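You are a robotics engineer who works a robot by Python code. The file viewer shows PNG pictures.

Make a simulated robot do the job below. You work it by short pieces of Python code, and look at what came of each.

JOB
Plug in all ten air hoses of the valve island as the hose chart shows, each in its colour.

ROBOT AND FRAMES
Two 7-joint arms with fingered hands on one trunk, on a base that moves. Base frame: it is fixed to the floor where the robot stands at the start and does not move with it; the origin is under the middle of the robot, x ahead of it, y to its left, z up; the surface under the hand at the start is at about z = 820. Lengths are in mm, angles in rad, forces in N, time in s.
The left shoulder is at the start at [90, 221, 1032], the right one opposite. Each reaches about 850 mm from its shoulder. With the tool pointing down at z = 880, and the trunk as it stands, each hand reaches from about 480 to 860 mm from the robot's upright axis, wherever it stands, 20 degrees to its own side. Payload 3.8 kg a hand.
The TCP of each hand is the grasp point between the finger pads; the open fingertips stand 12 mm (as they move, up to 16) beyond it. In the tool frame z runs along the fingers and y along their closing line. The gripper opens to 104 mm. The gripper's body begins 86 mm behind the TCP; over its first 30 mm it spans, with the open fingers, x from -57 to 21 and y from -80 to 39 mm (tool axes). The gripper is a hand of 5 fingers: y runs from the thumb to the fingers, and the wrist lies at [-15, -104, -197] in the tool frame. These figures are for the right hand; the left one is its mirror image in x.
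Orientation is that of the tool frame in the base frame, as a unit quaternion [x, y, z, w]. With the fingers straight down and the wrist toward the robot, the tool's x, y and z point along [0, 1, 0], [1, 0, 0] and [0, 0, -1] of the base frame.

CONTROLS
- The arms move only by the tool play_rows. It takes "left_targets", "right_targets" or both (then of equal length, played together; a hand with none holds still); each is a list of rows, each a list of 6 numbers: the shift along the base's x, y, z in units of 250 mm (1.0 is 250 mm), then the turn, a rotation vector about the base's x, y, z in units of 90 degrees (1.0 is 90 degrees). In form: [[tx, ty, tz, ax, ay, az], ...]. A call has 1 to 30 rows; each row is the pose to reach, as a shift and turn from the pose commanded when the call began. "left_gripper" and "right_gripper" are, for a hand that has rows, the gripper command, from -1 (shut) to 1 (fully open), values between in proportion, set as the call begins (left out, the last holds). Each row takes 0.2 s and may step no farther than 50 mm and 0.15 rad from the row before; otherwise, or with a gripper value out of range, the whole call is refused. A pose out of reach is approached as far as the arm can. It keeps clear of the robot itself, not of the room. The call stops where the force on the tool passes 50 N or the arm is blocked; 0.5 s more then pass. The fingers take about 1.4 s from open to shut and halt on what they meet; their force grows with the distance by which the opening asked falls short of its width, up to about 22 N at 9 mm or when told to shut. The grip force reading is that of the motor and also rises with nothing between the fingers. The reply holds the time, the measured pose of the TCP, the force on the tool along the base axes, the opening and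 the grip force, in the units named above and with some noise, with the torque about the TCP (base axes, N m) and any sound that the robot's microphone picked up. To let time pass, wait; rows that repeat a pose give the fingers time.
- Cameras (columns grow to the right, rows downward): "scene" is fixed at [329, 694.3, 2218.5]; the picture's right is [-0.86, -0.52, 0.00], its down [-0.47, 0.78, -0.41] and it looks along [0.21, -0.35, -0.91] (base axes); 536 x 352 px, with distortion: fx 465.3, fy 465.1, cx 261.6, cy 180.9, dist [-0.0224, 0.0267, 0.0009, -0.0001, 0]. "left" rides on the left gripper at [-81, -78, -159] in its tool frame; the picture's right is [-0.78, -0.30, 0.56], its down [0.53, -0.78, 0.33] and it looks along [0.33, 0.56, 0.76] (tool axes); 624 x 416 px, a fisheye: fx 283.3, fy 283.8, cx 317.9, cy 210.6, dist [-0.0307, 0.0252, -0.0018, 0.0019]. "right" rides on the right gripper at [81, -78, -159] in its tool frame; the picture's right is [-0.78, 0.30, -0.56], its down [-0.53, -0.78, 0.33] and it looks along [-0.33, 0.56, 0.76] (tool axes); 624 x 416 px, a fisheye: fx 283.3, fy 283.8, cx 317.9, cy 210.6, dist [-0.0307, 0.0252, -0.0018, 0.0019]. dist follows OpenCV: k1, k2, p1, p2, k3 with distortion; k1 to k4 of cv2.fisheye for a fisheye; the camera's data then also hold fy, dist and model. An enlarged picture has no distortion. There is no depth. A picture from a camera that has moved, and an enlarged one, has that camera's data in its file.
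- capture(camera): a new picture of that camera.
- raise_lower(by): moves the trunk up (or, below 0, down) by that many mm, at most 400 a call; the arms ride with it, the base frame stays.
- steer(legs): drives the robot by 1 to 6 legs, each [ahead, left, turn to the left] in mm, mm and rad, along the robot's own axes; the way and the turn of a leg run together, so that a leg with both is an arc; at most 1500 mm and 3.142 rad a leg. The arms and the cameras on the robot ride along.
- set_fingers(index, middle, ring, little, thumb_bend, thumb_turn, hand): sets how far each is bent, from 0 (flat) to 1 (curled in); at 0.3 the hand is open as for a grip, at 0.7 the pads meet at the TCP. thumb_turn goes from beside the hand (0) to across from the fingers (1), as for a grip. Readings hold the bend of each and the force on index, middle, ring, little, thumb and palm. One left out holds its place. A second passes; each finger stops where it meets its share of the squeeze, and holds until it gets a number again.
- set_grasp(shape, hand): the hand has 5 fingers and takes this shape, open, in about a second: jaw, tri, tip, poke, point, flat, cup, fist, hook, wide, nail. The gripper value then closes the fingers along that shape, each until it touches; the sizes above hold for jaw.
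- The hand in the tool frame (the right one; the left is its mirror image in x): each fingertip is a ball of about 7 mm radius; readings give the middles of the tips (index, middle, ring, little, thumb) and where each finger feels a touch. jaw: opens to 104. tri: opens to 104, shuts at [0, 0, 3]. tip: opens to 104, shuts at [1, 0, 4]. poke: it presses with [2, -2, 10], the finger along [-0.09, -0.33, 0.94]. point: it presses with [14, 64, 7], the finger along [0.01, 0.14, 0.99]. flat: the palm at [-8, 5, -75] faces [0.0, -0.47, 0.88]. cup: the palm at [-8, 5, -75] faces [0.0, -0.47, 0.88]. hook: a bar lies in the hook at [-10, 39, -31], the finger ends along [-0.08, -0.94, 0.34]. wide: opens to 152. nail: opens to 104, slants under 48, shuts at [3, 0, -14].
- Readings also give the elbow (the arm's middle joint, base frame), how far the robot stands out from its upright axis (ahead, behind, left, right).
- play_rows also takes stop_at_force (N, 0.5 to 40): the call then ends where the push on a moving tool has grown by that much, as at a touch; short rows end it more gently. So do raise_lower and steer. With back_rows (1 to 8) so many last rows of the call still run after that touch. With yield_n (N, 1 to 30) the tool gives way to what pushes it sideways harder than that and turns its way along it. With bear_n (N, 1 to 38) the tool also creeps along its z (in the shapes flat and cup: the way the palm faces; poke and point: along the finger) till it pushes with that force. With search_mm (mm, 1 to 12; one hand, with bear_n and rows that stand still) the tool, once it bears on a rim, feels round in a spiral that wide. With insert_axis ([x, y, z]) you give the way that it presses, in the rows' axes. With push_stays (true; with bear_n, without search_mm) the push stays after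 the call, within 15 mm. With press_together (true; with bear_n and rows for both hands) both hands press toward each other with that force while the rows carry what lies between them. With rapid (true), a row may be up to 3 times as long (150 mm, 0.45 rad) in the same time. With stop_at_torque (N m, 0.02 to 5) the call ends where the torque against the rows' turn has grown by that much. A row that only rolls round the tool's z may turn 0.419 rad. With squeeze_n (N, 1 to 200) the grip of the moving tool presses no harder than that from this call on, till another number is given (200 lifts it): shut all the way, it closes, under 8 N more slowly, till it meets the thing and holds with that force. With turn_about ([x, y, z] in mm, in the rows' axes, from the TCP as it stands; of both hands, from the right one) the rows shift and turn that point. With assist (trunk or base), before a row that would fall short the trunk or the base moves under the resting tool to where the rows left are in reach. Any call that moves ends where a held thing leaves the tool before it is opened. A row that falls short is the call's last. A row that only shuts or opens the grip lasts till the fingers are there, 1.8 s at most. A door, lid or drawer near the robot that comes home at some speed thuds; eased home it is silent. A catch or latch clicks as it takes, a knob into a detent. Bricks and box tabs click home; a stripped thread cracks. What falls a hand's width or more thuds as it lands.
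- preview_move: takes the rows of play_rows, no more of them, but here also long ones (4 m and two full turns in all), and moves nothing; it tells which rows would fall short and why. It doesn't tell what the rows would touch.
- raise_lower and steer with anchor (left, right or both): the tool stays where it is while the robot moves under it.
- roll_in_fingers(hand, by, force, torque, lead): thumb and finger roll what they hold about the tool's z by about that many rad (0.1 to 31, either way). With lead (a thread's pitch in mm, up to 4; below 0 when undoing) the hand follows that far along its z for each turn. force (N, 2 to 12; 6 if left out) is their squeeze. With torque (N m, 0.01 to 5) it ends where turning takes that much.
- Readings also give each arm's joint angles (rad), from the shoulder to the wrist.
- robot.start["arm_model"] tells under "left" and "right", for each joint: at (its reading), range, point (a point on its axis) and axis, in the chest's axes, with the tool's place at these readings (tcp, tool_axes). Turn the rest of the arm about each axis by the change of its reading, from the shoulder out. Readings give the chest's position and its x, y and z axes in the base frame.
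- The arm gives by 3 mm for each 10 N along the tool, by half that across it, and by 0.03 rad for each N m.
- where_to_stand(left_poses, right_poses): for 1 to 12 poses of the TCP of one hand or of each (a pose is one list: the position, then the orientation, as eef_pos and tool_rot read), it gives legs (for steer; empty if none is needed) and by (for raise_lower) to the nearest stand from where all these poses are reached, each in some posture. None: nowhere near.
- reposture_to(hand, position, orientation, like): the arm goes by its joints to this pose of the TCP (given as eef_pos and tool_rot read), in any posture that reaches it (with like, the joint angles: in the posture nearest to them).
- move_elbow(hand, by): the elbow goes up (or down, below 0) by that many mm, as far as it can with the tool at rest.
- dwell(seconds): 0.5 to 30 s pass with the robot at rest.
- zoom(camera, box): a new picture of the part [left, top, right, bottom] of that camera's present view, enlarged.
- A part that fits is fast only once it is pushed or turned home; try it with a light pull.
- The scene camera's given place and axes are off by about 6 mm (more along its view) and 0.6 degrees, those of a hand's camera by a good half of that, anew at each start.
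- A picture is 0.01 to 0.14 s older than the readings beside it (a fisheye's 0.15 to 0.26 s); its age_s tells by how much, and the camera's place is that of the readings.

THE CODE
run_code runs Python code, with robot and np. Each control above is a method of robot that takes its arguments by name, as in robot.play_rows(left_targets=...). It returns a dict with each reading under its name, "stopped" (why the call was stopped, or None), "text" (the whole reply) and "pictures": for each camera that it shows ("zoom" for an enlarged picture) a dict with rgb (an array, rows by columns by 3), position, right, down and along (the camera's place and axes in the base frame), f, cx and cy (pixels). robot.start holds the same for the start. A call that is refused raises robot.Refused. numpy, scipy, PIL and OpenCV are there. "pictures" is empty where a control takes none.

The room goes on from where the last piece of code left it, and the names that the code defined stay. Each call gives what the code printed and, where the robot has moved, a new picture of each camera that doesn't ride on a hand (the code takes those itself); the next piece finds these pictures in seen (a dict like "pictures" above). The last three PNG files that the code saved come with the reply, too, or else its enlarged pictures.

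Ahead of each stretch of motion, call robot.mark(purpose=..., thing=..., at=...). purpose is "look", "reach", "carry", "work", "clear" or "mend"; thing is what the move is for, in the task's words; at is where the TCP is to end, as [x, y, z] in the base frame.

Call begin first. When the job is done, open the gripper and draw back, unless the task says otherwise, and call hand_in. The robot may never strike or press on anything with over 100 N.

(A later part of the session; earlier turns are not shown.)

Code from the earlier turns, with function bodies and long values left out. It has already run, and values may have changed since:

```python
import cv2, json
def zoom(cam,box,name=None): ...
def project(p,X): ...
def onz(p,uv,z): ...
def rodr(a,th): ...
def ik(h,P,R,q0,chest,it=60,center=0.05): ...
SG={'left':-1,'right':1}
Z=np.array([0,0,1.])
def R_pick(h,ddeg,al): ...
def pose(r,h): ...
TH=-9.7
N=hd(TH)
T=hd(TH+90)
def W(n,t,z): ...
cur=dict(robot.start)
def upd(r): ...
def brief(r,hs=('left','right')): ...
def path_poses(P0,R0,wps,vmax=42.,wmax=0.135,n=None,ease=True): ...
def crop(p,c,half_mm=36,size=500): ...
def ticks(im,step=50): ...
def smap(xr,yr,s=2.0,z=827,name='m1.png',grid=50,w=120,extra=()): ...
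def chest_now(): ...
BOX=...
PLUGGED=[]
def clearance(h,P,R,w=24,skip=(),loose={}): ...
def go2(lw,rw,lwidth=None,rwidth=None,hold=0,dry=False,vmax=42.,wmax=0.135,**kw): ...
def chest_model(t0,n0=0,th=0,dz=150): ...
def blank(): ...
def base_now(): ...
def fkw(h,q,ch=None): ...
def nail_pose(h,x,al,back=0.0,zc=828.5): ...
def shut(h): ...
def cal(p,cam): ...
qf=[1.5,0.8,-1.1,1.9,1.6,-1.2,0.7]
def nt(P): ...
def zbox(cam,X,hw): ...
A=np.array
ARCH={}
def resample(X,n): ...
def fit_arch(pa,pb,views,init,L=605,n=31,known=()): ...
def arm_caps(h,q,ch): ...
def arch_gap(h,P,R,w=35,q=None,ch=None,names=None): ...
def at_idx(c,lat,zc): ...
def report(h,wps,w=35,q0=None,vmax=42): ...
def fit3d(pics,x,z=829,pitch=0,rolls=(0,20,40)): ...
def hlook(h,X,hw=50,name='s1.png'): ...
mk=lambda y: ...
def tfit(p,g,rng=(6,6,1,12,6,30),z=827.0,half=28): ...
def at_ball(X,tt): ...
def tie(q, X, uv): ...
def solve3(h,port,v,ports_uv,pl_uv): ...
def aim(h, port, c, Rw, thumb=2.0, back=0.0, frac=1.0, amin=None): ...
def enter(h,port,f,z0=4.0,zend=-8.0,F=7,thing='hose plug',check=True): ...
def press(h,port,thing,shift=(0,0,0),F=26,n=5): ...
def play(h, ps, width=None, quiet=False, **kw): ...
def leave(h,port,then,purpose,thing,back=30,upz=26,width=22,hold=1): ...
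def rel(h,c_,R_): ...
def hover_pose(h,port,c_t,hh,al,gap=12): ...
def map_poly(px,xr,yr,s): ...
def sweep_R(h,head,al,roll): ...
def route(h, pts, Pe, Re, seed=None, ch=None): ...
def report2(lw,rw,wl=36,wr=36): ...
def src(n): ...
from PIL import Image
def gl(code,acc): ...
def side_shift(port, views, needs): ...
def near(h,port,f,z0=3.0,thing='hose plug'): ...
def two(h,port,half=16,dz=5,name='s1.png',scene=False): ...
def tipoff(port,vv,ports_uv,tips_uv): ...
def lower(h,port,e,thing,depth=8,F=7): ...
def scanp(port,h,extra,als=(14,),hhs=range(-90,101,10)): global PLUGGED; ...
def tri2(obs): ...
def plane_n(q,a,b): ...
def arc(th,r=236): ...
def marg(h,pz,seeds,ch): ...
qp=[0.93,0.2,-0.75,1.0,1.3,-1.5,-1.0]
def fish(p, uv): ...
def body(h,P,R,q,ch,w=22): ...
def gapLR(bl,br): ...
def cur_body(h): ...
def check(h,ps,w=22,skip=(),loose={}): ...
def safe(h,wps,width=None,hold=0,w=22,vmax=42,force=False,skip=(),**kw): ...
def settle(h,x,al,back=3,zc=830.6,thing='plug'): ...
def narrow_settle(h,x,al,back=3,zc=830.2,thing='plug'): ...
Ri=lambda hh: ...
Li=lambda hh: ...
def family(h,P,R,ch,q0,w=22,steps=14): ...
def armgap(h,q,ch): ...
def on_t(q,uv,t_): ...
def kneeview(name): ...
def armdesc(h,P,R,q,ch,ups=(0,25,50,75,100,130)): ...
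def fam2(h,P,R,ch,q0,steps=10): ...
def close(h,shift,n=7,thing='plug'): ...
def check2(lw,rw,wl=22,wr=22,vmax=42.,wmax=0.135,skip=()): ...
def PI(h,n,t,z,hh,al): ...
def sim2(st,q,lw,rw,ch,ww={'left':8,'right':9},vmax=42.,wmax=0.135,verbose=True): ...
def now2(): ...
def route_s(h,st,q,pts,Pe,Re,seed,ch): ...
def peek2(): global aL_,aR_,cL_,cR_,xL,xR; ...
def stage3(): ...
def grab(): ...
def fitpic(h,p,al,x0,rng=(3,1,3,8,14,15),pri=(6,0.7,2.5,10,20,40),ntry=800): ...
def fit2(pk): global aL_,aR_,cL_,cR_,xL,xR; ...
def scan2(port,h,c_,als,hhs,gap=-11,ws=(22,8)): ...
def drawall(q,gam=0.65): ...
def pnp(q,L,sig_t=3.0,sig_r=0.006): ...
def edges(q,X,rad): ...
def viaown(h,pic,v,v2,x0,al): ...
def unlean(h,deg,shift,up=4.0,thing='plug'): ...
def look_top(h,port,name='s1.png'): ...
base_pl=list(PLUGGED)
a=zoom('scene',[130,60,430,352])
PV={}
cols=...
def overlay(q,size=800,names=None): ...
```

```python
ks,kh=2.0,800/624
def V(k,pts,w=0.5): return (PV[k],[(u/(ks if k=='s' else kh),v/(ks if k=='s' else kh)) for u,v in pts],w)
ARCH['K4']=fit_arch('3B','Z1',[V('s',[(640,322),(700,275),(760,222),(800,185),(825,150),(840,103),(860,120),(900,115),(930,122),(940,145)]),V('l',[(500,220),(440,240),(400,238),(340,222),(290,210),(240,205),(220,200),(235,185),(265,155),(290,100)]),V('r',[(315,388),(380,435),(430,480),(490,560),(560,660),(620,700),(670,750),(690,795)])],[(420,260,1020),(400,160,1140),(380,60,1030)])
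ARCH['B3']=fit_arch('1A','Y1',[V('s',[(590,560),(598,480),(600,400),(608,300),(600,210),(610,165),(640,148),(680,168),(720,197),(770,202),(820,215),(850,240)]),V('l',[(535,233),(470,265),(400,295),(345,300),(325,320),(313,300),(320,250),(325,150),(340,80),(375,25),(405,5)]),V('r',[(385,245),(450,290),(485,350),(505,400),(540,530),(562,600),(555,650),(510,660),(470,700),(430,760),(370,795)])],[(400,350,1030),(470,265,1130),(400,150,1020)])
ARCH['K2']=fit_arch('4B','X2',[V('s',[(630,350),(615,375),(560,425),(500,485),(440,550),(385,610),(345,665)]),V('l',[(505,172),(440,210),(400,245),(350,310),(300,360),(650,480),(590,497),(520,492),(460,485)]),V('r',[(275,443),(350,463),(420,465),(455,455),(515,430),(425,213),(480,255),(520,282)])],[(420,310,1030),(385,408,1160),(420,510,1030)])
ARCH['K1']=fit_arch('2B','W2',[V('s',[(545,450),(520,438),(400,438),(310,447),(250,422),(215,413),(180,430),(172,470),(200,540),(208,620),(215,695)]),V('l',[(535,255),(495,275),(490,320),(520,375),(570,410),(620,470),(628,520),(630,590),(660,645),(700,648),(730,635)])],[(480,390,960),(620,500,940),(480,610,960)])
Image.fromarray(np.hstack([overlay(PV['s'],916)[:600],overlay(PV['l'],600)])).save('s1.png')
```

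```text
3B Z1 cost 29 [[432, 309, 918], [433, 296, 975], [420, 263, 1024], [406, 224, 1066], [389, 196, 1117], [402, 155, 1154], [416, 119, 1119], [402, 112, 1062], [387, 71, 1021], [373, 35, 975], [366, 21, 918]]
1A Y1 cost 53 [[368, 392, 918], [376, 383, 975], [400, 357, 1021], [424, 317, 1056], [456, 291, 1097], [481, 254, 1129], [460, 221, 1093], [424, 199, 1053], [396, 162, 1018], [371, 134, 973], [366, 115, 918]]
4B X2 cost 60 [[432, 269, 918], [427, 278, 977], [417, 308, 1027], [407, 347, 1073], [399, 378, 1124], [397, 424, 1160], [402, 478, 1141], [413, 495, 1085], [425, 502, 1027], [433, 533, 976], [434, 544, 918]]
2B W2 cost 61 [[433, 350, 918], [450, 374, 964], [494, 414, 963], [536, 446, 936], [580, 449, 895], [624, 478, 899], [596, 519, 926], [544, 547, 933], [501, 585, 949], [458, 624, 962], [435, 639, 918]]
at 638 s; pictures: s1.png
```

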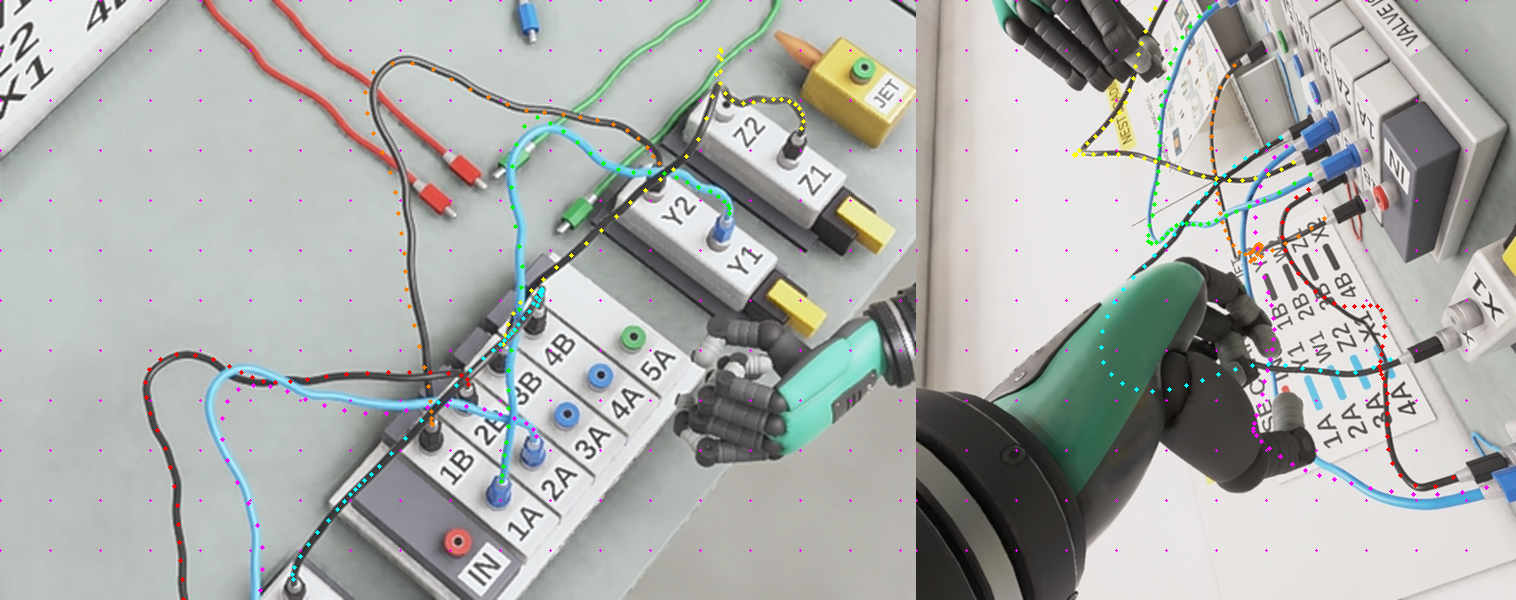

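```python
Ba=(615,-72,130); Bb=(528,-231,172)
LEGS=[(290,-125),(290,-160),(290,-225),(290,-260),(290,790)]
def nmax(t0,clear=297):
    return min([46]+[n_-np.sqrt(clear**2-(t0-t_)**2) for n_,t_ in LEGS if abs(t0-t_)<clear])
for h,x in (('right',Bb),('left',Ba),('right',Ba),('left',Bb)):
    for al in (10,14,18):
        pz=nail_pose(h,x,al,4,830.2); print(h,x,al,'wrist',nt(pz[0]+pz[1]@A([-SG[h]*15,-104,-197])),clearance(h,*pz,22)[:4],arch_gap(h,*pz,22)[:1])
blank()
```

```text
right (528, -231, 172) 10 wrist [615, -240, 1007] [(2.8, 'table', 'idx'), (8.8, 'shelf', 'flange'), (9.1, 'board0', 'flange'), (16.3, 'board1', 'flange')] [(227, 'K4', 'idx', [366, 21, 918])]
right (528, -231, 172) 14 wrist [627, -240, 1003] [(0.1, 'shelf', 'flange'), (0.9, 'board0', 'flange'), (2.8, 'table', 'idx'), (4.8, 'board1', 'flange')] [(228, 'K4', 'idx', [366, 21, 918])]
right (528, -231, 172) 18 wrist [639, -239, 999] [(-8.5, 'shelf', 'flange'), (-8.3, 'board0', 'flange'), (-7.2, 'board1', 'flange'), (-5.5, 'board2', 'flange')] [(230, 'K4', 'idx', [366, 21, 918])]
left (615, -72, 130) 10 wrist [725, 77, 1007] [(2.8, 'table', 'idx'), (95.1, 'wall', 'flange'), (136.1, 'Z', 'idx'), (148.0, 'cZ2', 'idx')] [(95, 'K3', 'cam', [579, 222, 1047])]
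left (615, -72, 130) 14 wrist [734, 69, 1003] [(2.8, 'table', 'idx'), (85.7, 'wall', 'flange'), (137.4, 'Z', 'idx'), (149.5, 'cZ2', 'idx')] [(103, 'K3', 'cam', [586, 225, 1049])]
left (615, -72, 130) 18 wrist [743, 62, 999] [(2.9, 'table', 'idx'), (76.6, 'wall', 'flange'), (138.7, 'Z', 'idx'), (150.9, 'cZ2', 'idx')] [(113, 'K3', 'cam', [586, 225, 1049])]
right (615, -72, 130) 10 wrist [592, -80, 1007] [(2.8, 'table', 'idx'), (107.8, 'board1', 'flange'), (108.4, 'board0', 'flange'), (110.7, 'board2', 'flange')] [(125, 'K3', 'cam', [454, 133, 971])]
right (615, -72, 130) 14 wrist [601, -88, 1003] [(2.8, 'table', 'idx'), (95.8, 'board1', 'flange'), (96.7, 'board0', 'flange'), (98.8, 'board2', 'flange')] [(137, 'K3', 'cam', [454, 133, 971])]
right (615, -72, 130) 18 wrist [610, -95, 999] [(2.9, 'table', 'idx'), (84.1, 'board1', 'flange'), (85.2, 'board0', 'flange'), (87.3, 'board2', 'flange')] [(148, 'K3', 'cam', [454, 133, 971])]
left (528, -231, 172) 10 wrist [609, -34, 1007] [(2.8, 'table', 'idx'), (32.4, 'frame', 'idx'), (43.3, 'shelf', 'palm'), (59.7, 'board0', 'curl')] [(138, 'K4', 'cam', [373, 36, 975])]
left (528, -231, 172) 14 wrist [621, -34, 1003] [(2.8, 'table', 'idx'), (33.1, 'frame', 'idx'), (41.5, 'shelf', 'palm'), (60.0, 'board0', 'curl')] [(148, 'K4', 'cam', [375, 39, 982])]
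left (528, -231, 172) 18 wrist [633, -34, 999] [(2.9, 'table', 'idx'), (33.8, 'frame', 'idx'), (40.1, 'shelf', 'palm'), (61.2, 'board0', 'curl')] [(158, 'K4', 'cam', [375, 39, 982])]
at 638 s; pictures: b.png
```

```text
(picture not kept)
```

```python
pL=nail_pose('left',Ba,14,4,830.2); pR=nail_pose('right',(Bb[0],Bb[1],Bb[2]-5),13,4,830.2); print(clearance('right',*pR,22)[:4])
def ev(h,pz,ch,seeds=(qp,qf)):
    best=None
    for sd in seeds:
        q,e_,m,_=ik(h,*pz,sd,ch,it=50,center=0.02); v=min(m,q[3]-0.2) if e_<2 else -e_/100
        if best is None or v>best[0]: best=(round(float(v),2),q)
    q=best[1]; X,rr=arm_caps(h,q,ch); g=min((round((np.linalg.norm(X[:,None]-Cc[None],axis=2)-rr[:,None]-3).min()),n_) for n_,Cc in ARCH.items())
    return best[0],g,nt(fkw(h,q,ch)[2][3])
for dz in (0,40,80):
    for t0 in (-120,-190):
        n0=nmax(t0)
        print(dz,t0,round(n0),'L',[(th,)+ev('left',pL,chest_model(t0,n0,th,dz))[:2] for th in (-25,-32,-40,-48)])
        print('          R',[(th,)+ev('right',pR,chest_model(t0,n0,th,dz))[:1] for th in (-10,-5,0,8,16)])
blank()
```

```text
[(2.8, 'table', 'idx'), (6.9, 'shelf', 'flange'), (7.6, 'board0', 'flange'), (15.3, 'board1', 'flange')]
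0 -120 -7 L [(-25, 0.11, (-28, 'K3')), (-32, 0.1, (-34, 'K3')), (-40, 0.27, (-16, 'B3')), (-48, 0.23, (-16, 'B3'))]
          R [(-10, 0.51), (-5, 0.6), (0, 0.61), (8, 0.64), (16, 0.67)]
0 -190 -5 L [(-25, 0.05, (-18, 'B3')), (-32, 0.03, (-19, 'B3')), (-40, 0.08, (-14, 'K4')), (-48, 0.18, (-34, 'K4'))]
          R [(-10, 0.31), (-5, 0.5), (0, 0.66), (8, 0.69), (16, 0.71)]
40 -120 -7 L [(-25, 0.14, (-30, 'B3')), (-32, 0.15, (-33, 'B3')), (-40, 0.19, (-32, 'B3')), (-48, 0.29, (1, 'K4'))]
          R [(-10, 0.43), (-5, 0.62), (0, 0.65), (8, 0.68), (16, 0.73)]
40 -190 -5 L [(-25, 0.09, (-27, 'K4')), (-32, 0.09, (-20, 'K4')), (-40, 0.14, (-30, 'K4')), (-48, 0.24, (-32, 'K4'))]
          R [(-10, 0.21), (-5, 0.43), (0, 0.61), (8, 0.73), (16, 0.77)]
80 -120 -7 L [(-25, 0.16, (-20, 'K4')), (-32, 0.19, (-13, 'B3')), (-40, 0.24, (-10, 'B3')), (-48, 0.34, (-6, 'K4'))]
          R [(-10, 0.22), (-5, 0.52), (0, 0.68), (8, 0.72), (16, 0.77)]
80 -190 -5 L [(-25, 0.11, (-25, 'K4')), (-32, 0.14, (-38, 'K4')), (-40, 0.19, (-39, 'K4')), (-48, 0.29, (-23, 'K4'))]
          R [(-10, -0.12), (-5, 0.31), (0, 0.53), (8, 0.77), (16, 0.81)]
at 638 s; pictures: b.png
```

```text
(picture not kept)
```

```python
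for t0,th,dz in ((-150,-28,80),(-150,-36,80),(-200,-30,100),(-240,-28,80),(-150,-40,120)):
    ch=chest_model(t0,nmax(t0),th,dz); print('---',t0,th,dz,'R at th=0/8:',[ev('right',pR,chest_model(t0,nmax(t0),a,dz))[0] for a in (0,8)])
    F=fam2('left',*pL,ch,ik('left',*pL,qp,ch)[0],steps=12)
    for x in F[::2]: print('  ',x)
blank()
```

```text
--- -150 -28 80 R at th=0/8: [0.63, 0.74]
   (-2.5, 0.77, 0.06, [432, 104, 1128], [(-28, 'K4'), (71, 'B3'), (83, 'K3')])
   (-2.16, 0.77, 0.3, [427, 118, 1110], [(-43, 'K4'), (48, 'B3'), (64, 'K3')])
   (-1.8, 0.77, 0.24, [422, 127, 1090], [(-34, 'K4'), (26, 'B3'), (47, 'K3')])
   (-1.25, 0.77, 0.13, [415, 129, 1058], [(-26, 'K4'), (2, 'B3'), (25, 'K3')])
   (-0.89, 0.77, 0.04, [411, 124, 1036], [(-23, 'K4'), (-5, 'B3'), (13, 'K3')])
--- -150 -36 80 R at th=0/8: [0.63, 0.74]
   (-2.5, 0.95, 0.07, [437, 121, 1135], [(-34, 'K4'), (60, 'B3'), (79, 'K3')])
   (-2.12, 0.95, 0.33, [431, 133, 1114], [(-34, 'K4'), (41, 'B3'), (61, 'K3')])
   (-1.74, 0.95, 0.27, [426, 139, 1095], [(-22, 'K4'), (23, 'B3'), (45, 'K3')])
   (-1.17, 0.95, 0.18, [420, 143, 1068], [(-18, 'K4'), (0, 'B3'), (25, 'K3')])
   (-0.8, 0.95, 0.1, [416, 140, 1046], [(-13, 'K4'), (-12, 'B3'), (12, 'K3')])
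--- -200 -30 100 R at th=0/8: [0.42, 0.73]
   (-2.48, 0.63, 0.08, [430, 59, 1127], [(6, 'K4'), (102, 'B3'), (104, 'K3')])
   (-2.13, 0.63, 0.26, [424, 71, 1113], [(-16, 'K4'), (84, 'B3'), (90, 'K3')])
   (-1.76, 0.63, 0.2, [419, 78, 1098], [(-28, 'K4'), (67, 'B3'), (76, 'K3')])
   (-1.2, 0.63, 0.1, [413, 80, 1073], [(-33, 'K4'), (47, 'B3'), (61, 'K3')])
   (-0.84, 0.63, 0.03, [410, 76, 1056], [(-33, 'K4'), (41, 'B3'), (53, 'K3')])
--- -240 -28 80 R at th=0/8: [0.34, 0.65]
   (-2.43, 0.58, 0.14, [424, 36, 1108], [(21, 'K4'), (106, 'K3'), (108, 'B3')])
   (-2.07, 0.58, 0.17, [419, 45, 1095], [(6, 'K4'), (92, 'B3'), (93, 'K3')])
   (-1.5, 0.58, 0.08, [413, 52, 1073], [(-2, 'K4'), (72, 'B3'), (77, 'K3')])
--- -150 -40 120 R at th=0/8: [0.41, 0.75]
   (-2.52, 0.84, 0.04, [445, 97, 1157], [(-5, 'K4'), (85, 'B3'), (104, 'K3')])
   (-2.14, 0.84, 0.39, [438, 110, 1141], [(-28, 'K4'), (66, 'B3'), (88, 'K3')])
   (-1.76, 0.84, 0.34, [432, 118, 1125], [(-37, 'K4'), (55, 'B3'), (74, 'K3')])
   (-1.37, 0.84, 0.28, [427, 123, 1108], [(-37, 'K4'), (44, 'B3'), (61, 'K3')])
   (-0.8, 0.84, 0.18, [419, 123, 1080], [(-37, 'K4'), (22, 'B3'), (43, 'K3')])
   (-0.45, 0.84, 0.09, [413, 117, 1058], [(-35, 'K4'), (10, 'B3'), (31, 'K3')])
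at 638 s; pictures: b.png
```

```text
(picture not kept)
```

```python
for t0 in (-250,-290,-330):
  for th in (-26,-34):
    for dz in (50,90):
        ch=chest_model(t0,nmax(t0),th,dz); q,e_,m,_=ik('left',*pL,qp,ch,it=60,center=0.03)
        print(t0,round(nmax(t0)),th,dz,'L',q.round(2),round(e_,1),round(m,2),nt(fkw('left',q,ch)[2][3]),armdesc('left',*pL,q,ch)[:1],'R th 4/12/20',[ev('right',pR,chest_model(t0,nmax(t0),a,dz))[0] for a in (4,12,20)])
S_=cal(robot.capture(camera='scene')['pictures']['scene'],'scene')
for uv in ((425,37),(474,67),(535,10)): print(uv,nt(onz(S_,A(uv,float),825)))
Image.fromarray(cv2.resize(zoom('scene',[340,0,536,200])['rgb'],None,fx=1.6,fy=1.6)).save('s1.png')
```

```text
-250 -7 -26 50 L [ 1.65  1.06 -1.66  0.68  2.1  -1.94 -2.09] 0.0 0.07 [410, 60, 1061] [(-6, 'K4')] R th 4/12/20 [0.54, 0.79, 0.82]
-250 -7 -26 90 L [ 1.44  0.79 -1.33  0.22  1.79 -1.99 -2.3 ] 0.1 0.01 [421, -4, 1071] [(20, 'K4')] R th 4/12/20 [0.44, 0.73, 0.87]
-250 -7 -34 50 L [ 1.4   1.33 -1.32  0.84  2.02 -1.95 -2.05] 0.0 0.05 [410, 69, 1056] [(-15, 'K4')] R th 4/12/20 [0.54, 0.79, 0.82]
-250 -7 -34 90 L [ 1.29  1.19 -1.32  0.64  1.98 -1.91 -2.15] 0.0 0.09 [415, 46, 1078] [(3, 'K4')] R th 4/12/20 [0.44, 0.73, 0.87]
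-290 -5 -26 50 L [ 1.65  1.04 -1.69  0.52  2.07 -1.99 -2.23] 0.0 0.01 [415, 15, 1058] [(25, 'K4')] R th 4/12/20 [0.4, 0.69, 0.84]
-290 -5 -26 90 L [ 1.46  0.77 -1.06  0.06  1.44 -2.01 -2.44] 15.5 0.0 [425, -49, 1081] [(35, 'K4')] R th 4/12/20 [0.22, 0.6, 0.87]
-290 -5 -34 50 L [ 1.45  1.32 -1.42  0.7   2.   -1.99 -2.19] 0.0 0.02 [413, 27, 1058] [(15, 'K4')] R th 4/12/20 [0.4, 0.69, 0.84]
-290 -5 -34 90 L [ 1.3   1.14 -1.32  0.43  1.91 -1.97 -2.31] 0.0 0.03 [422, -6, 1075] [(46, 'K4')] R th 4/12/20 [0.22, 0.6, 0.87]
-330 1 -26 50 L [ 1.6   0.98 -1.6   0.29  1.94 -2.01 -2.4 ] 30.8 0.0 [428, -40, 1050] [(60, 'K4')] R th 4/12/20 [0.25, 0.57, 0.83]
-330 1 -26 90 L [ 1.44  0.83 -0.8   0.07  1.16 -2.01 -2.51] 29.1 0.0 [428, -69, 1089] [(48, 'K4')] R th 4/12/20 [-0.1, 0.47, 0.76]
-330 1 -34 50 L [ 1.48  1.31 -1.48  0.56  1.97 -2.01 -2.33] 9.5 0.0 [421, -15, 1058] [(48, 'K4')] R th 4/12/20 [0.25, 0.57, 0.83]
-330 1 -34 90 L [ 1.25  1.1  -1.03  0.25  1.6  -2.01 -2.47] 15.4 0.0 [433, -55, 1071] [(107, 'K4')] R th 4/12/20 [-0.1, 0.47, 0.76]
(425, 37) [528, -593, 825]
(474, 67) [316, -591, 825]
(535, 10) [274, -990, 825]
at 638 s; pictures: s1.png
```

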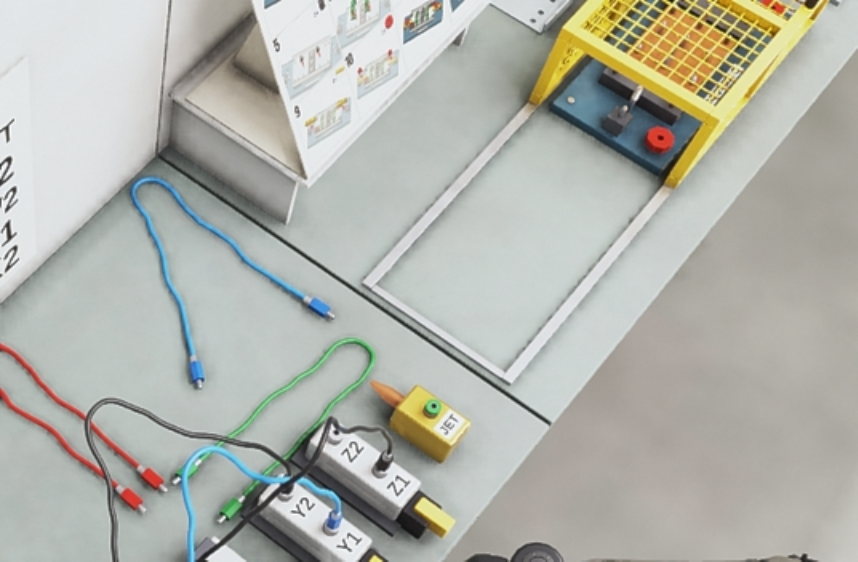

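```python
def wp(n_,t_,hdg): p=W(n_,t_,0); return (p[0],p[1],hdg+TH)
for tgt in (wp(552,-35,188),wp(552,-50,195)):
  pL=nail_pose('left',tgt,18,4,830.2); pRa=nail_pose('right',Ba,8,2,830.2); pRt=nail_pose('right',tgt,8,2,830.2); pR=nail_pose('right',(Bb[0]-10,Bb[1],Bb[2]-3),15,4,830.2)
  print(np.round(tgt),clearance('right',*pRt,22)[:3],clearance('left',*pL,22)[:2])
  for t0 in (-180,-230,-280):
    for th in (0,6):
      for dz in (60,110):
        ch=chest_model(t0,nmax(t0),th,dz); q,e_,m,_=ik('left',*pL,qp,ch,it=60,center=0.03)
        print(t0,th,dz,'L q4 %.2f e%.0f m%.2f'%(q[3],e_,m),nt(fkw('left',q,ch)[2][3]),armdesc('left',*pL,q,ch)[:1],'R',[ev('right',p_,ch)[0] for p_ in (pRa,pRt,pR)])
blank()
```

```text
[ 538. -128.  178.] [(2.8, 'table', 'idx'), (57.3, 'board1', 'flange'), (59.2, 'board2', 'flange')] [(2.9, 'table', 'idx'), (92.0, 'Z', 'thumb')]
-180 0 60 L q4 1.10 e0 m0.48 [300, 178, 992] [(-30, 'B3')] R [-0.04, 0.19, 0.6]
-180 0 110 L q4 0.84 e0 m0.49 [292, 142, 1031] [(-13, 'K4')] R [-0.61, -0.3, 0.4]
-180 6 60 L q4 0.91 e0 m0.46 [294, 158, 1001] [(-22, 'B3')] R [0.33, 0.46, 0.7]
-180 6 110 L q4 0.56 e0 m0.46 [289, 107, 1050] [(-27, 'K4')] R [-0.03, 0.18, 0.68]
-230 0 60 L q4 1.05 e0 m0.43 [291, 146, 1000] [(-20, 'K4')] R [-0.42, -0.33, 0.44]
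-230 0 110 L q4 0.78 e0 m0.44 [288, 108, 1039] [(-27, 'K4')] R [-1.53, -0.89, -0.02]
-230 6 60 L q4 0.86 e0 m0.41 [288, 125, 1008] [(-27, 'K4')] R [-0.2, 0.21, 0.65]
-230 6 110 L q4 0.45 e0 m0.40 [290, 66, 1059] [(-16, 'K4')] R [-0.74, -0.28, 0.51]
-280 0 60 L q4 0.98 e0 m0.39 [286, 110, 1009] [(-28, 'K4')] R [-1.85, -0.68, 0.22]
-280 0 110 L q4 0.68 e0 m0.39 [288, 68, 1048] [(-20, 'K4')] R [-2.36, -1.44, -0.26]
-280 6 60 L q4 0.77 e0 m0.36 [285, 87, 1017] [(-26, 'K4')] R [-0.99, -0.37, 0.49]
-280 6 110 L q4 0.17 e3 m0.13 [301, 5, 1083] [(14, 'K4')] R [-1.58, -0.83, 0.19]
[ 536. -142.  185.] [(2.8, 'table', 'idx'), (45.9, 'board1', 'flange'), (46.7, 'board2', 'flange')] [(2.9, 'table', 'idx'), (85.7, 'Z', 'thumb')]
-180 0 60 L q4 1.20 e0 m0.54 [290, 182, 977] [(-24, 'B3')] R [-0.04, -0.01, 0.6]
-180 0 110 L q4 0.97 e0 m0.56 [281, 151, 1017] [(-17, 'K4')] R [-0.61, -0.31, 0.4]
-180 6 60 L q4 1.03 e0 m0.53 [284, 165, 987] [(-25, 'B3')] R [0.33, 0.44, 0.7]
-180 6 110 L q4 0.76 e0 m0.55 [277, 126, 1032] [(-28, 'K4')] R [-0.03, -0.05, 0.68]
-230 0 60 L q4 1.16 e0 m0.50 [281, 152, 985] [(-20, 'B3')] R [-0.42, -0.49, 0.44]
-230 0 110 L q4 0.93 e0 m0.52 [275, 119, 1024] [(-23, 'K4')] R [-1.53, -0.89, -0.02]
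-230 6 60 L q4 0.99 e0 m0.48 [276, 134, 993] [(-22, 'K4')] R [-0.2, -0.0, 0.65]
-230 6 110 L q4 0.70 e0 m0.49 [273, 92, 1038] [(-21, 'K4')] R [-0.74, -0.33, 0.51]
-280 0 60 L q4 1.10 e0 m0.46 [273, 117, 994] [(-21, 'K4')] R [-1.85, -1.25, 0.22]
-280 0 110 L q4 0.85 e0 m0.47 [272, 83, 1033] [(-22, 'K4')] R [-2.36, -1.58, -0.26]
-280 6 60 L q4 0.93 e0 m0.44 [271, 99, 1002] [(-21, 'K4')] R [-0.99, -0.48, 0.49]
-280 6 110 L q4 0.59 e0 m0.44 [274, 52, 1048] [(-14, 'K4')] R [-1.58, -0.74, 0.19]
at 638 s; pictures: b.png
```

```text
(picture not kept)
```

```python
st,q=now2(); ch=chest_now()
lwA=[PI('left',325,590,1120,8,15),PI('left',350,680,1255,0,15)]; rwA=[PI('right',305,275,1000,18,15)]
stA,qA=sim2(st,q,lwA,rwA,ch,ww={'left':22,'right':22})
b0=base_now(); print(b0)
def moved(st,ch,t0,n0,th):
    b=base_now(); Q=rodr(Z,np.radians(TH+th)-b[2]); f=lambda P:W(n0,t0,0)+Q@(P-A([b[0],b[1],0]))
    return {h:(f(st[h][0]),Q@st[h][1]) for h in st},(f(ch[0]),Q@ch[1])
path=[(t_,-175,0) for t_ in np.linspace(446,-170,22)]+[(-170,n_,5*(n_+175)/170) for n_ in np.linspace(-175,-5,7)]
for h in st:
    g=[]
    for t0,n0,th in path:
        s_,c_=moved(stA,ch,t0,n0,th); g.append((arch_gap(h,*s_[h],22,qA[h],c_)[0][:3],clearance(h,*s_[h],22)[0],round(t0),round(n0)))
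    print(h,min(g),min(g,key=lambda x:x[1]))
stB,chB=moved(stA,ch,-170,-5,5); print({h:nt(stB[h][0]) for h in stB},{h:nt(fkw(h,qA[h],chB)[2][3]) for h in stB})
Rk=R_pick('right',135,8)
rwB=route_s('right',stB,qA,[(W(520,-250,1005),0.3),(W(555,-120,1010),0.7)],W(590,5,1005),Rk,qp,chB)
stC,qC=sim2(stB,qA,[stB['left']],rwB,chB,ww={'left':22,'right':22})
blank()
```

```text
9 rows; hands (184, 'idx', 'idx', 0)
  left margin 0.10 q [ 0.81  1.46 -0.45  2.16  1.67 -0.51 -1.4 ] fixed [(105.0, 'hW1', 'thumb', 0)] arches [(86, 'B2', 'thumb', [391, 614, 990], 0), (99, 'K2', 'idx', [416, 495, 1073], 1), (137, 'B3', 'idx', [373, 388, 961], 0)]
  right margin 0.44 q [ 0.14  1.27 -0.48  2.07 -0.58  0.33  0.21] fixed [(101.6, 'h2A', 'idx', 0)] arches [(102, 'K4', 'thumb', [413, 248, 1041], 0), (103, 'B3', 'thumb', [390, 155, 1007], 0), (105, 'B2', 'idx', [375, 354, 943], 0)]
[-97.1, 469.1, -0.169]
left ((86, 'K4', 'cam'), (262.1, 'hY1', 'cam'), -170, -5) ((86, 'K4', 'cam'), (262.1, 'hY1', 'cam'), -170, -5)
right ((69, 'B3', 'thumb'), (82.5, 'hY1', 'thumb'), 329, -175) ((69, 'B3', 'thumb'), (82.5, 'hY1', 'thumb'), 329, -175)
{'left': [497, 109, 1255], 'right': [488, -299, 1000]} {'left': [25, 343, 1222], 'right': [99, -660, 1138]}
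right end [ 1.41 -0.03 -1.22  0.76  1.38 -1.03 -0.13] 0 0.37
18 rows; hands (94, 'idx', 'cam', 17)
  left margin 0.35 q [ 0.79  1.46 -0.43  2.16  1.66 -0.51 -1.4 ] fixed [(262.1, 'hY1', 'cam', 0)] arches [(86, 'K4', 'cam', [394, 171, 1146], 0), (153, 'B3', 'thumb', [481, 238, 1121], 0), (214, 'K2', 'cam', [401, 367, 1107], 0)]
  right margin 0.33 q [ 1.33 -0.07 -0.99  0.76  1.16 -1.11 -0.16] fixed [(105.8, 'frame', 'cam', 1)] arches [(152, 'K4', 'cam', [416, 124, 1135], 17), (172, 'K3', 'idx', [491, 167, 1005], 17), (231, 'B3', 'palm', [466, 224, 1099], 17)]
at 638 s; pictures: b.png
```

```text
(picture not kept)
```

```python
robot.mark(purpose='reach',thing='blue hose (3A-Z2)',at=[float(v) for v in W(590,5,1005)])
go2(lwA,rwA)
def leg_to(b,t0,n0,th):
    d=rodr(Z,-b[2])@(W(n0,t0,0)-np.array([b[0],b[1],0])); w=np.radians(TH+th)-b[2]
    V=np.eye(2) if abs(w)<1e-4 else np.array([[np.sin(w),-(1-np.cos(w))],[1-np.cos(w),np.sin(w)]])/w
    a=np.linalg.solve(V,d[:2]); p=W(n0,t0,0); return [float(a[0]),float(a[1]),float(w)],[p[0],p[1],np.radians(TH+th)]
def drive_n(stops,**kw):
    b=list(base_now()); legs=[]
    for s_ in stops: l,b=leg_to(b,*s_); legs.append(l)
    r=upd(robot.steer(legs=legs,**kw)); brief(r); b=base_now(); print('base n,t,th',round(np.r_[b[:2],0]@N,1),round(np.r_[b[:2],0]@T,1),round(np.degrees(b[2])-TH,2)); return r
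drive_n([(-110,-175,0),(-170,-8,5)])
blank()
```

```text
t 640.3 stopped None
  left pos [460.8, 609.9, 1253.9] F [0.8, 0.4, -0.9] w 22.6 ff [0.0, 0.0, 0.0, 0.1, 0.0, 0.0] q [0.81, 1.45, -0.45, 2.16, 1.64, -0.51, -1.39]
  right pos [346.6, 219.7, 1000.1] F [-0.4, -0.1, 0.0] w 21.5 ff [0.0, 0.1, 0.0, 0.0, 0.0, 0.1] q [0.14, 1.26, -0.48, 2.07, -0.58, 0.35, 0.21]
  > left joints allow a turn about the tool's z of: [3.491, -0.175]
  > right joints allow a turn about the tool's z of: [2.094, -2.269]
  > stops so far: 3
t 645.6 stopped None
  left pos [504.6, 25.9, 1255.5] F [-0.9, -0.7, -0.7] w 22.6 ff [0.1, 0.0, 0.1, 0.0, 0.0, 0.0] q [0.81, 1.45, -0.45, 2.16, 1.64, -0.51, -1.38]
  right pos [425.5, -373.5, 999.8] F [-0.1, -0.1, -0.5] w 21.5 ff [0.0, 0.0, 0.1, 0.0, 0.0, 0.1] q [0.14, 1.26, -0.48, 2.07, -0.58, 0.34, 0.21]
  > stops so far: 3
base n,t,th -10.4 -170.5 4.77
at 646 s; pictures: scene, b.png
```

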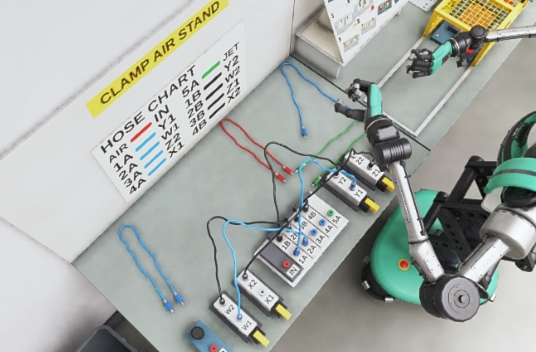

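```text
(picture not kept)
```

```python
st,q=now2(); ch=chest_now()
rwB=route_s('right',st,q,[(W(520,-250,1005),0.3),(W(555,-120,1010),0.7)],W(590,5,1005),Rk,qp,ch)
r=safe('right',rwB)
if r:
    brief(upd(robot.raise_lower(by=-120,anchor='left'))); print(cur['trunk travel left (down, up)'],nt(chest_now()[0]))
    pz=zbox('right',A([615,-72,827.]),60); y,c,R_,im=tfit(pz,Ba,rng=(8,8,1,12,5,35)); Image.fromarray(np.hstack([cv2.resize(im,(520,520)),cv2.resize(pz['rgb'],(520,520))])).save('s1.png')
else: blank()
```

```text
right end [ 1.41 -0.03 -1.21  0.74  1.39 -1.03 -0.16] 0 0.37
other (96, 'cam', 'idx', 17) | fixed [(104.8, 'frame', 'cam', 1), (114.8, 'table', 'cam', 1), (129.6, 'board2', 'curl', 12)] | arches [(152, 'K4', 'cam', [416, 124, 1135], 17), (172, 'K3', 'idx', [491, 167, 1005], 17)] | 18 rows every row is in reach
t 649.6 stopped None
  right pos [583.1, -94.7, 1006.5] F [-0.2, -0.4, -0.2] w 21.5 ff [0.0, 0.0, 0.1, 0.0, 0.1, 0.0] q [1.31, -0.1, -0.92, 0.73, 1.11, -1.14, -0.2]
  > right joints allow a turn about the tool's z of: [1.222, -0.175]
  > stops so far: 3
t 652.2 stopped None
  left pos [507.2, 24.5, 1255.0] F [0.6, 1.0, -0.5] w 22.6 ff [0.0, 0.0, 0.0, 0.1, 0.0, 0.0] q [1.31, 1.24, -0.34, 2.07, 1.64, -0.98, -1.24]
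  right pos [584.4, -94.0, 885.7] F [-0.1, 0.3, 0.7] w 21.5 ff [0.1, 0.0, 0.0, 0.0, 0.1, 0.0] q [1.22, -0.12, -0.63, 1.05, 0.76, -1.34, -0.14]
  > stops so far: 3
[-189.0, 268.0] [14, -165, 1116]
[614.5 -71.3 826.9 129.1   1.4  -2.2] score 0.38
at 652 s; pictures: scene, s1.png
```

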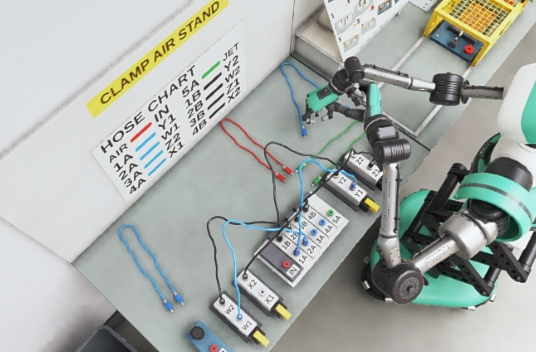

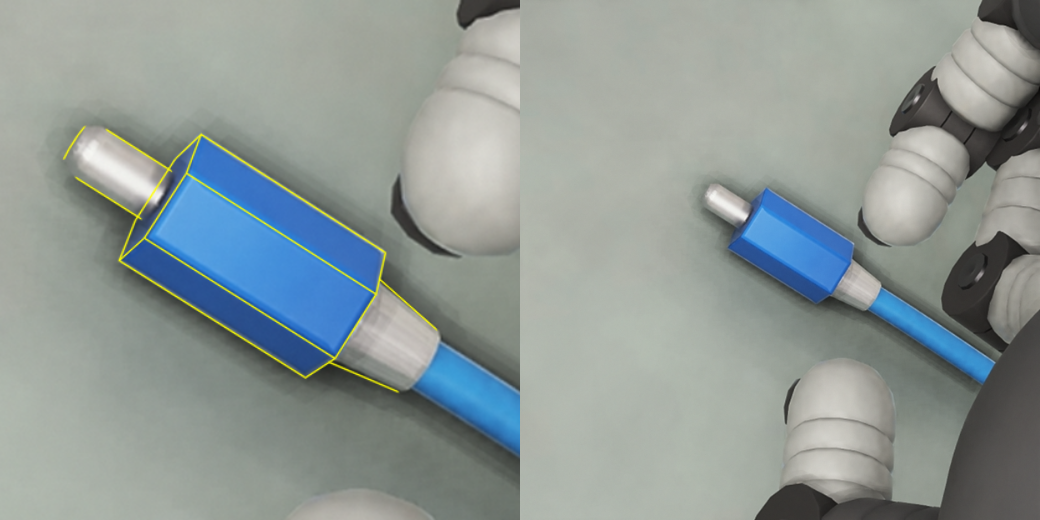

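```python
Ba=(614.5,-71.3,130)
def descend(h,x,al,back=3,zc=830.2,thing='plug',via=(),fitit=True):
    pk=nail_pose(h,x,al,back,zc); mid=(pk[0]+[0,0,10],pk[1])
    ps=path_poses(*pose(cur,h),list(via)+[(pk[0]+[0,0,26],pk[1]),mid],vmax=24,ease=False); ps+=path_poses(*mid,[pk],vmax=5,ease=False); ps+=[ps[-1]]
    if not check(h,ps): print('NOT MOVED'); return None,None,None
    robot.mark(purpose='reach',thing=thing,at=[float(v) for v in pk[0]])
    k=len(ps)-3; r=play(h,ps[:k],quiet=True); r=play(h,ps[k:],stop_at_force=5)
    p_=zbox(h,A([x[0],x[1],827.]),60); y,c,R_,im=tfit(p_,x,rng=(5,5,1,10,5,35))
    Image.fromarray(np.hstack([im,cv2.resize(p_['rgb'],(420,420),interpolation=cv2.INTER_AREA)])).save('s1.png'); rel(h,c,R_); return y,c,R_
y,c,R_=descend('right',Ba,8,back=2,thing='blue hose (3A-Z2), to slide it within the left hand\'s reach')
if y is None: blank()
```

```text
other (197, 'cam', 'idx', 0) | fixed [(2.8, 'table', 'idx', 6), (111.9, 'cZ2', 'cam', 6), (116.1, 'Z', 'cam', 6)] | arches [(117, 'K3', 'cam', [454, 133, 971], 6), (121, 'K4', 'cam', [383, 61, 1011], 2)] | 8 rows every row is in reach
t 654.8 stopped None
  right pos [615.8, -72.7, 814.4] F [-0.3, -0.2, -0.3] w 21.5 ff [0.0, 0.0, 0.1, 0.0, 0.0, 0.0] q [1.37, -0.15, -1.01, 0.67, 1.06, -0.98, -0.1]
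  > right joints allow a turn about the tool's z of: [1.047, -0.175]
  > stops so far: 3
[ 6.137e+02 -7.050e+01  8.267e+02  1.295e+02  1.500e+00  1.000e-01] score 0.43
index lateral -17.6 along -2.4 z 1.4
thumb lateral 19.0 along -2.8 z 2.8
at 655 s; pictures: scene, s1.png
```

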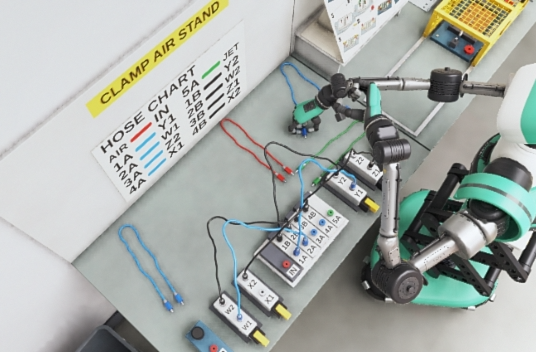

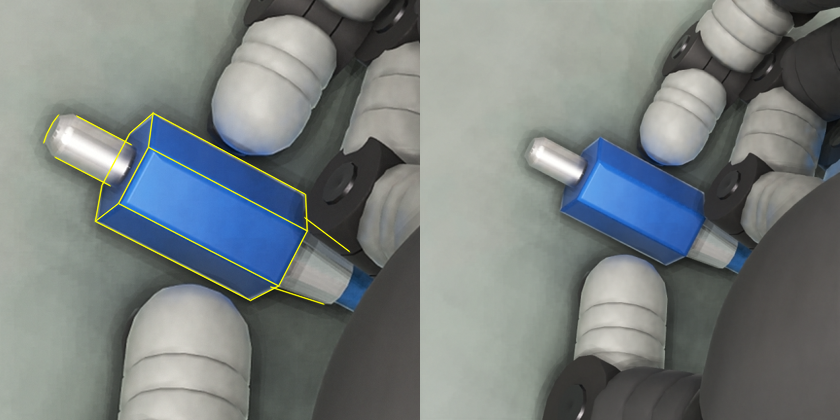

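```python
shut('right')
P,R=pose(cur,'right'); z0=P[2]
def at(x,al,back,dz): p_,r_=nail_pose('right',x,al,back,830.2); return (A([p_[0],p_[1],z0+dz]),r_)
Ba2=wp(546,-60,190)
wps=[(P+[0,0,5],R),at(wp(580,-8,163),8,2,7),at(Ba2,8,2,5),at(Ba2,8,2,1)]
robot.mark(purpose='carry',thing='blue hose (3A-Z2), within the left hand\'s reach',at=[float(v) for v in wps[-1][0]])
r=safe('right',wps,w=9,vmax=24,hold=1)
a=zoom('scene',[255,45,385,165]); b=zoom('right',[150,60,470,380])
Image.fromarray(np.hstack([cv2.resize(a['rgb'],(760,624)),b['rgb']])).save('s1.png')
```

```text
shut: t 656.1 w 9.0 motor 22.1 [18.0, 0.0, 0.1, 0.0, 20.2, 0.0] [[4.5, 6.0, -12.0], None, None, None, [3.7, -7.8, -11.8]] F [0.3, 1.0, 1.6] [616.4, -71.6, 816.0]
other (245, 'cam', 'idx', 0) | fixed [(4.2, 'table', 'idx', 8), (43.3, 'board1', 'flange', 8), (45.6, 'board2', 'flange', 8)] | arches [(123, 'K3', 'cam', [454, 133, 971], 0), (123, 'K4', 'cam', [380, 52, 1000], 0)] | 10 rows every row is in reach
t 658.4 stopped None
  right pos [528.7, -150.9, 814.7] F [0.3, -0.5, -0.1] w 8.6 ff [19.1, 0.1, 0.1, 0.0, 20.0, 0.1] q [1.34, 0.08, -1.02, 0.86, 1.54, -1.41, -1.0]
  > right_touch: [[1.4, 6.5, -10.9], -, -, -, [1.5, -8.0, -11.5]]
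  > right joints allow a turn about the tool's z of: [2.793, -0.175]
  > stops so far: 3
at 658 s; pictures: scene, s1.png
```

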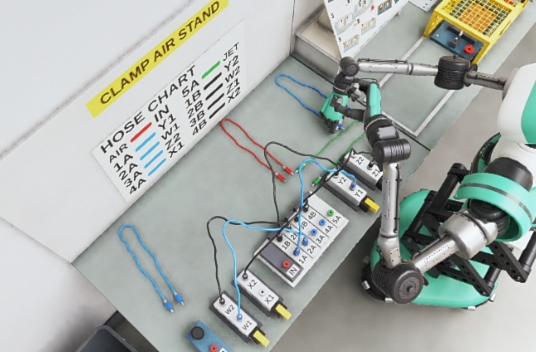

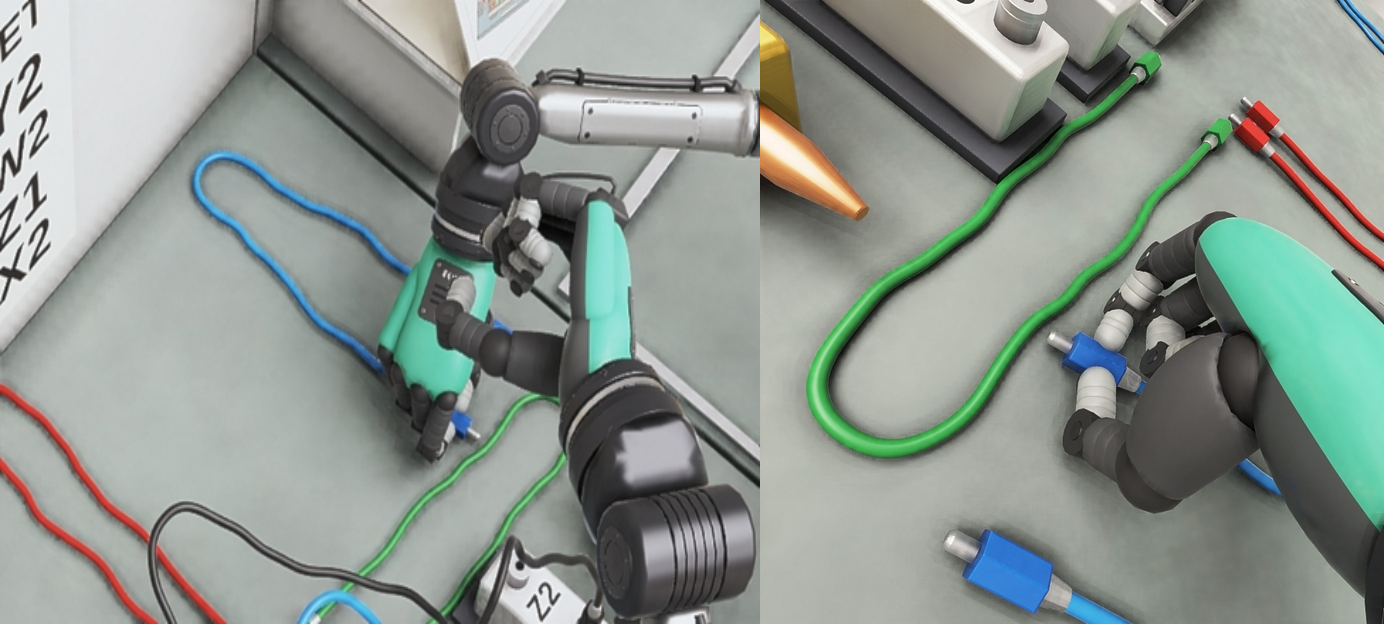

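```python
pz=zbox('right',A([526,-229,827.]),70); y,c,R_,im=tfit(pz,(526,-229,178),rng=(12,12,1,18,5,35)); Bb=(y[0],y[1],y[3]); print(nt(c))
for al in (14,17,20):
    for mm in (0,-5):
        pz_=nail_pose('right',(Bb[0],Bb[1],Bb[2]+mm),al,4,830.2); print(al,mm,clearance('right',*pz_,22)[1:3],marg('right',pz_,[A(cur['right_joint angles'])],chest_now()))
Image.fromarray(np.hstack([cv2.resize(im,(520,520)),cv2.resize(pz['rgb'],(520,520))])).save('s1.png')
```

```text
[ 5.197e+02 -2.327e+02  8.266e+02  1.741e+02  4.000e-01  2.200e+00] score 0.36
[551, -142, 827]
14 0 [(5.3, 'shelf', 'flange'), (6.2, 'board0', 'flange')] 0.6
14 -5 [(9.9, 'shelf', 'flange'), (11.1, 'board0', 'flange')] 0.65
17 0 [(-1.2, 'shelf', 'flange'), (-1.0, 'board1', 'flange')] 0.56
17 -5 [(3.4, 'shelf', 'flange'), (4.1, 'board0', 'flange')] 0.62
20 0 [(-9.9, 'board0', 'flange'), (-7.5, 'shelf', 'flange')] 0.5
20 -5 [(-3.3, 'board1', 'flange'), (-3.1, 'shelf', 'flange')] 0.58
at 658 s; pictures: s1.png
```

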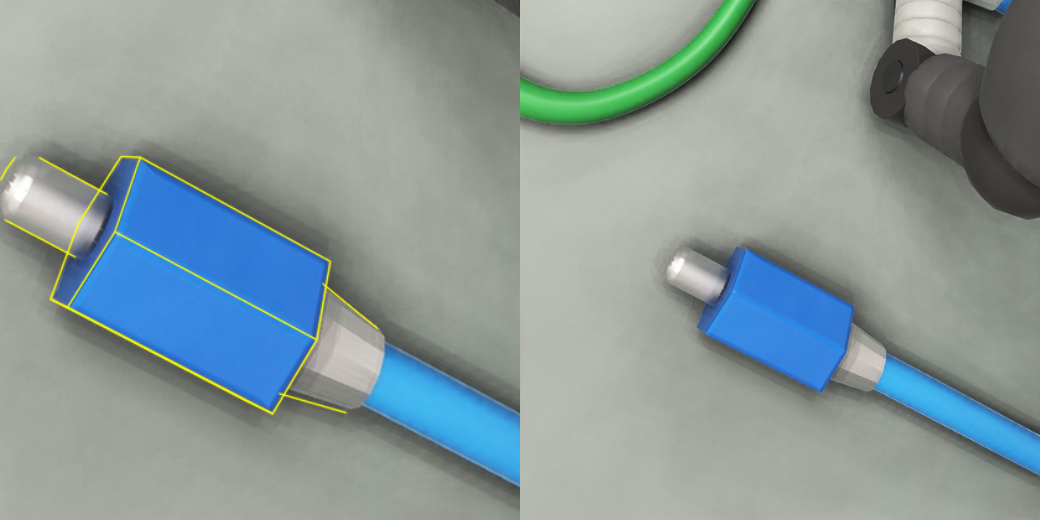

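```python
P,R=pose(cur,'right'); Bbp=(Bb[0],Bb[1],Bb[2]-5)
hv=nail_pose('right',Bbp,15,4,830.2+20)
ps=[(P,R),(P+[0,0,6],R)]+path_poses(P+[0,0,6],R,[(P+[0,0,26],R),(hv[0]+[-6,25,12],hv[1]),hv],vmax=26); ps+=[ps[-1]]
robot.mark(purpose='reach',thing='blue hose (3A-Z2)',at=[float(v) for v in hv[0]])
if check('right',ps): play('right',ps,width=22)
pz=zbox('right',A([Bb[0],Bb[1],827.]),60); y,c,R_,im=tfit(pz,Bb,rng=(6,6,1,10,5,35)); rel('right',c,R_)
a=zbox('scene',W(650,-215,945),40); b=zbox('left',W(650,-215,945),50)
ims=[]
for q in (a,b):
    k=520/q['rgb'].shape[0]; i_=cv2.resize(q['rgb'],None,fx=k,fy=k,interpolation=cv2.INTER_CUBIC)
    for L_ in ([W(649,-205,820),W(649,-205,934),W(653,-207,934),W(653+0.58*150,-207,1084)],[W(649,-205,934),W(649,-300,934)]):
        u=project(q,A(L_))*k; cv2.polylines(i_,[u.astype(np.int32)],False,(255,0,0),1)
    ims.append(i_)
Image.fromarray(np.hstack([cv2.resize(im,(520,520))]+ims)).save('s1.png')
```

```text
other (300, 'cam', 'idx', 3) | fixed [(1.9, 'table', 'idx', 0), (10.7, 'board0', 'flange', 7), (16.6, 'shelf', 'flange', 7)] | arches [(165, 'K3', 'idx', [431, 115, 918], 2), (173, 'K4', 'idx', [366, 21, 918], 2)] | 9 rows every row is in reach
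t 661.2 stopped None
  right pos [521.9, -234.2, 837.7] F [0.2, -0.4, 0.7] w 22.1 ff [0.1, 0.0, 0.1, 0.0, 0.0, 0.0] q [1.3, 0.31, -0.96, 1.04, 1.61, -1.47, -0.81]
  > right joints allow a turn about the tool's z of: [2.967, -0.524]
  > stops so far: 3
[ 520.3 -237.1  826.8  172.1    8.2   28.4] score 0.24
index lateral -22.2 along -7.3 z 25.1
thumb lateral 15.7 along -5.4 z 25.4
at 661 s; pictures: scene, s1.png
```

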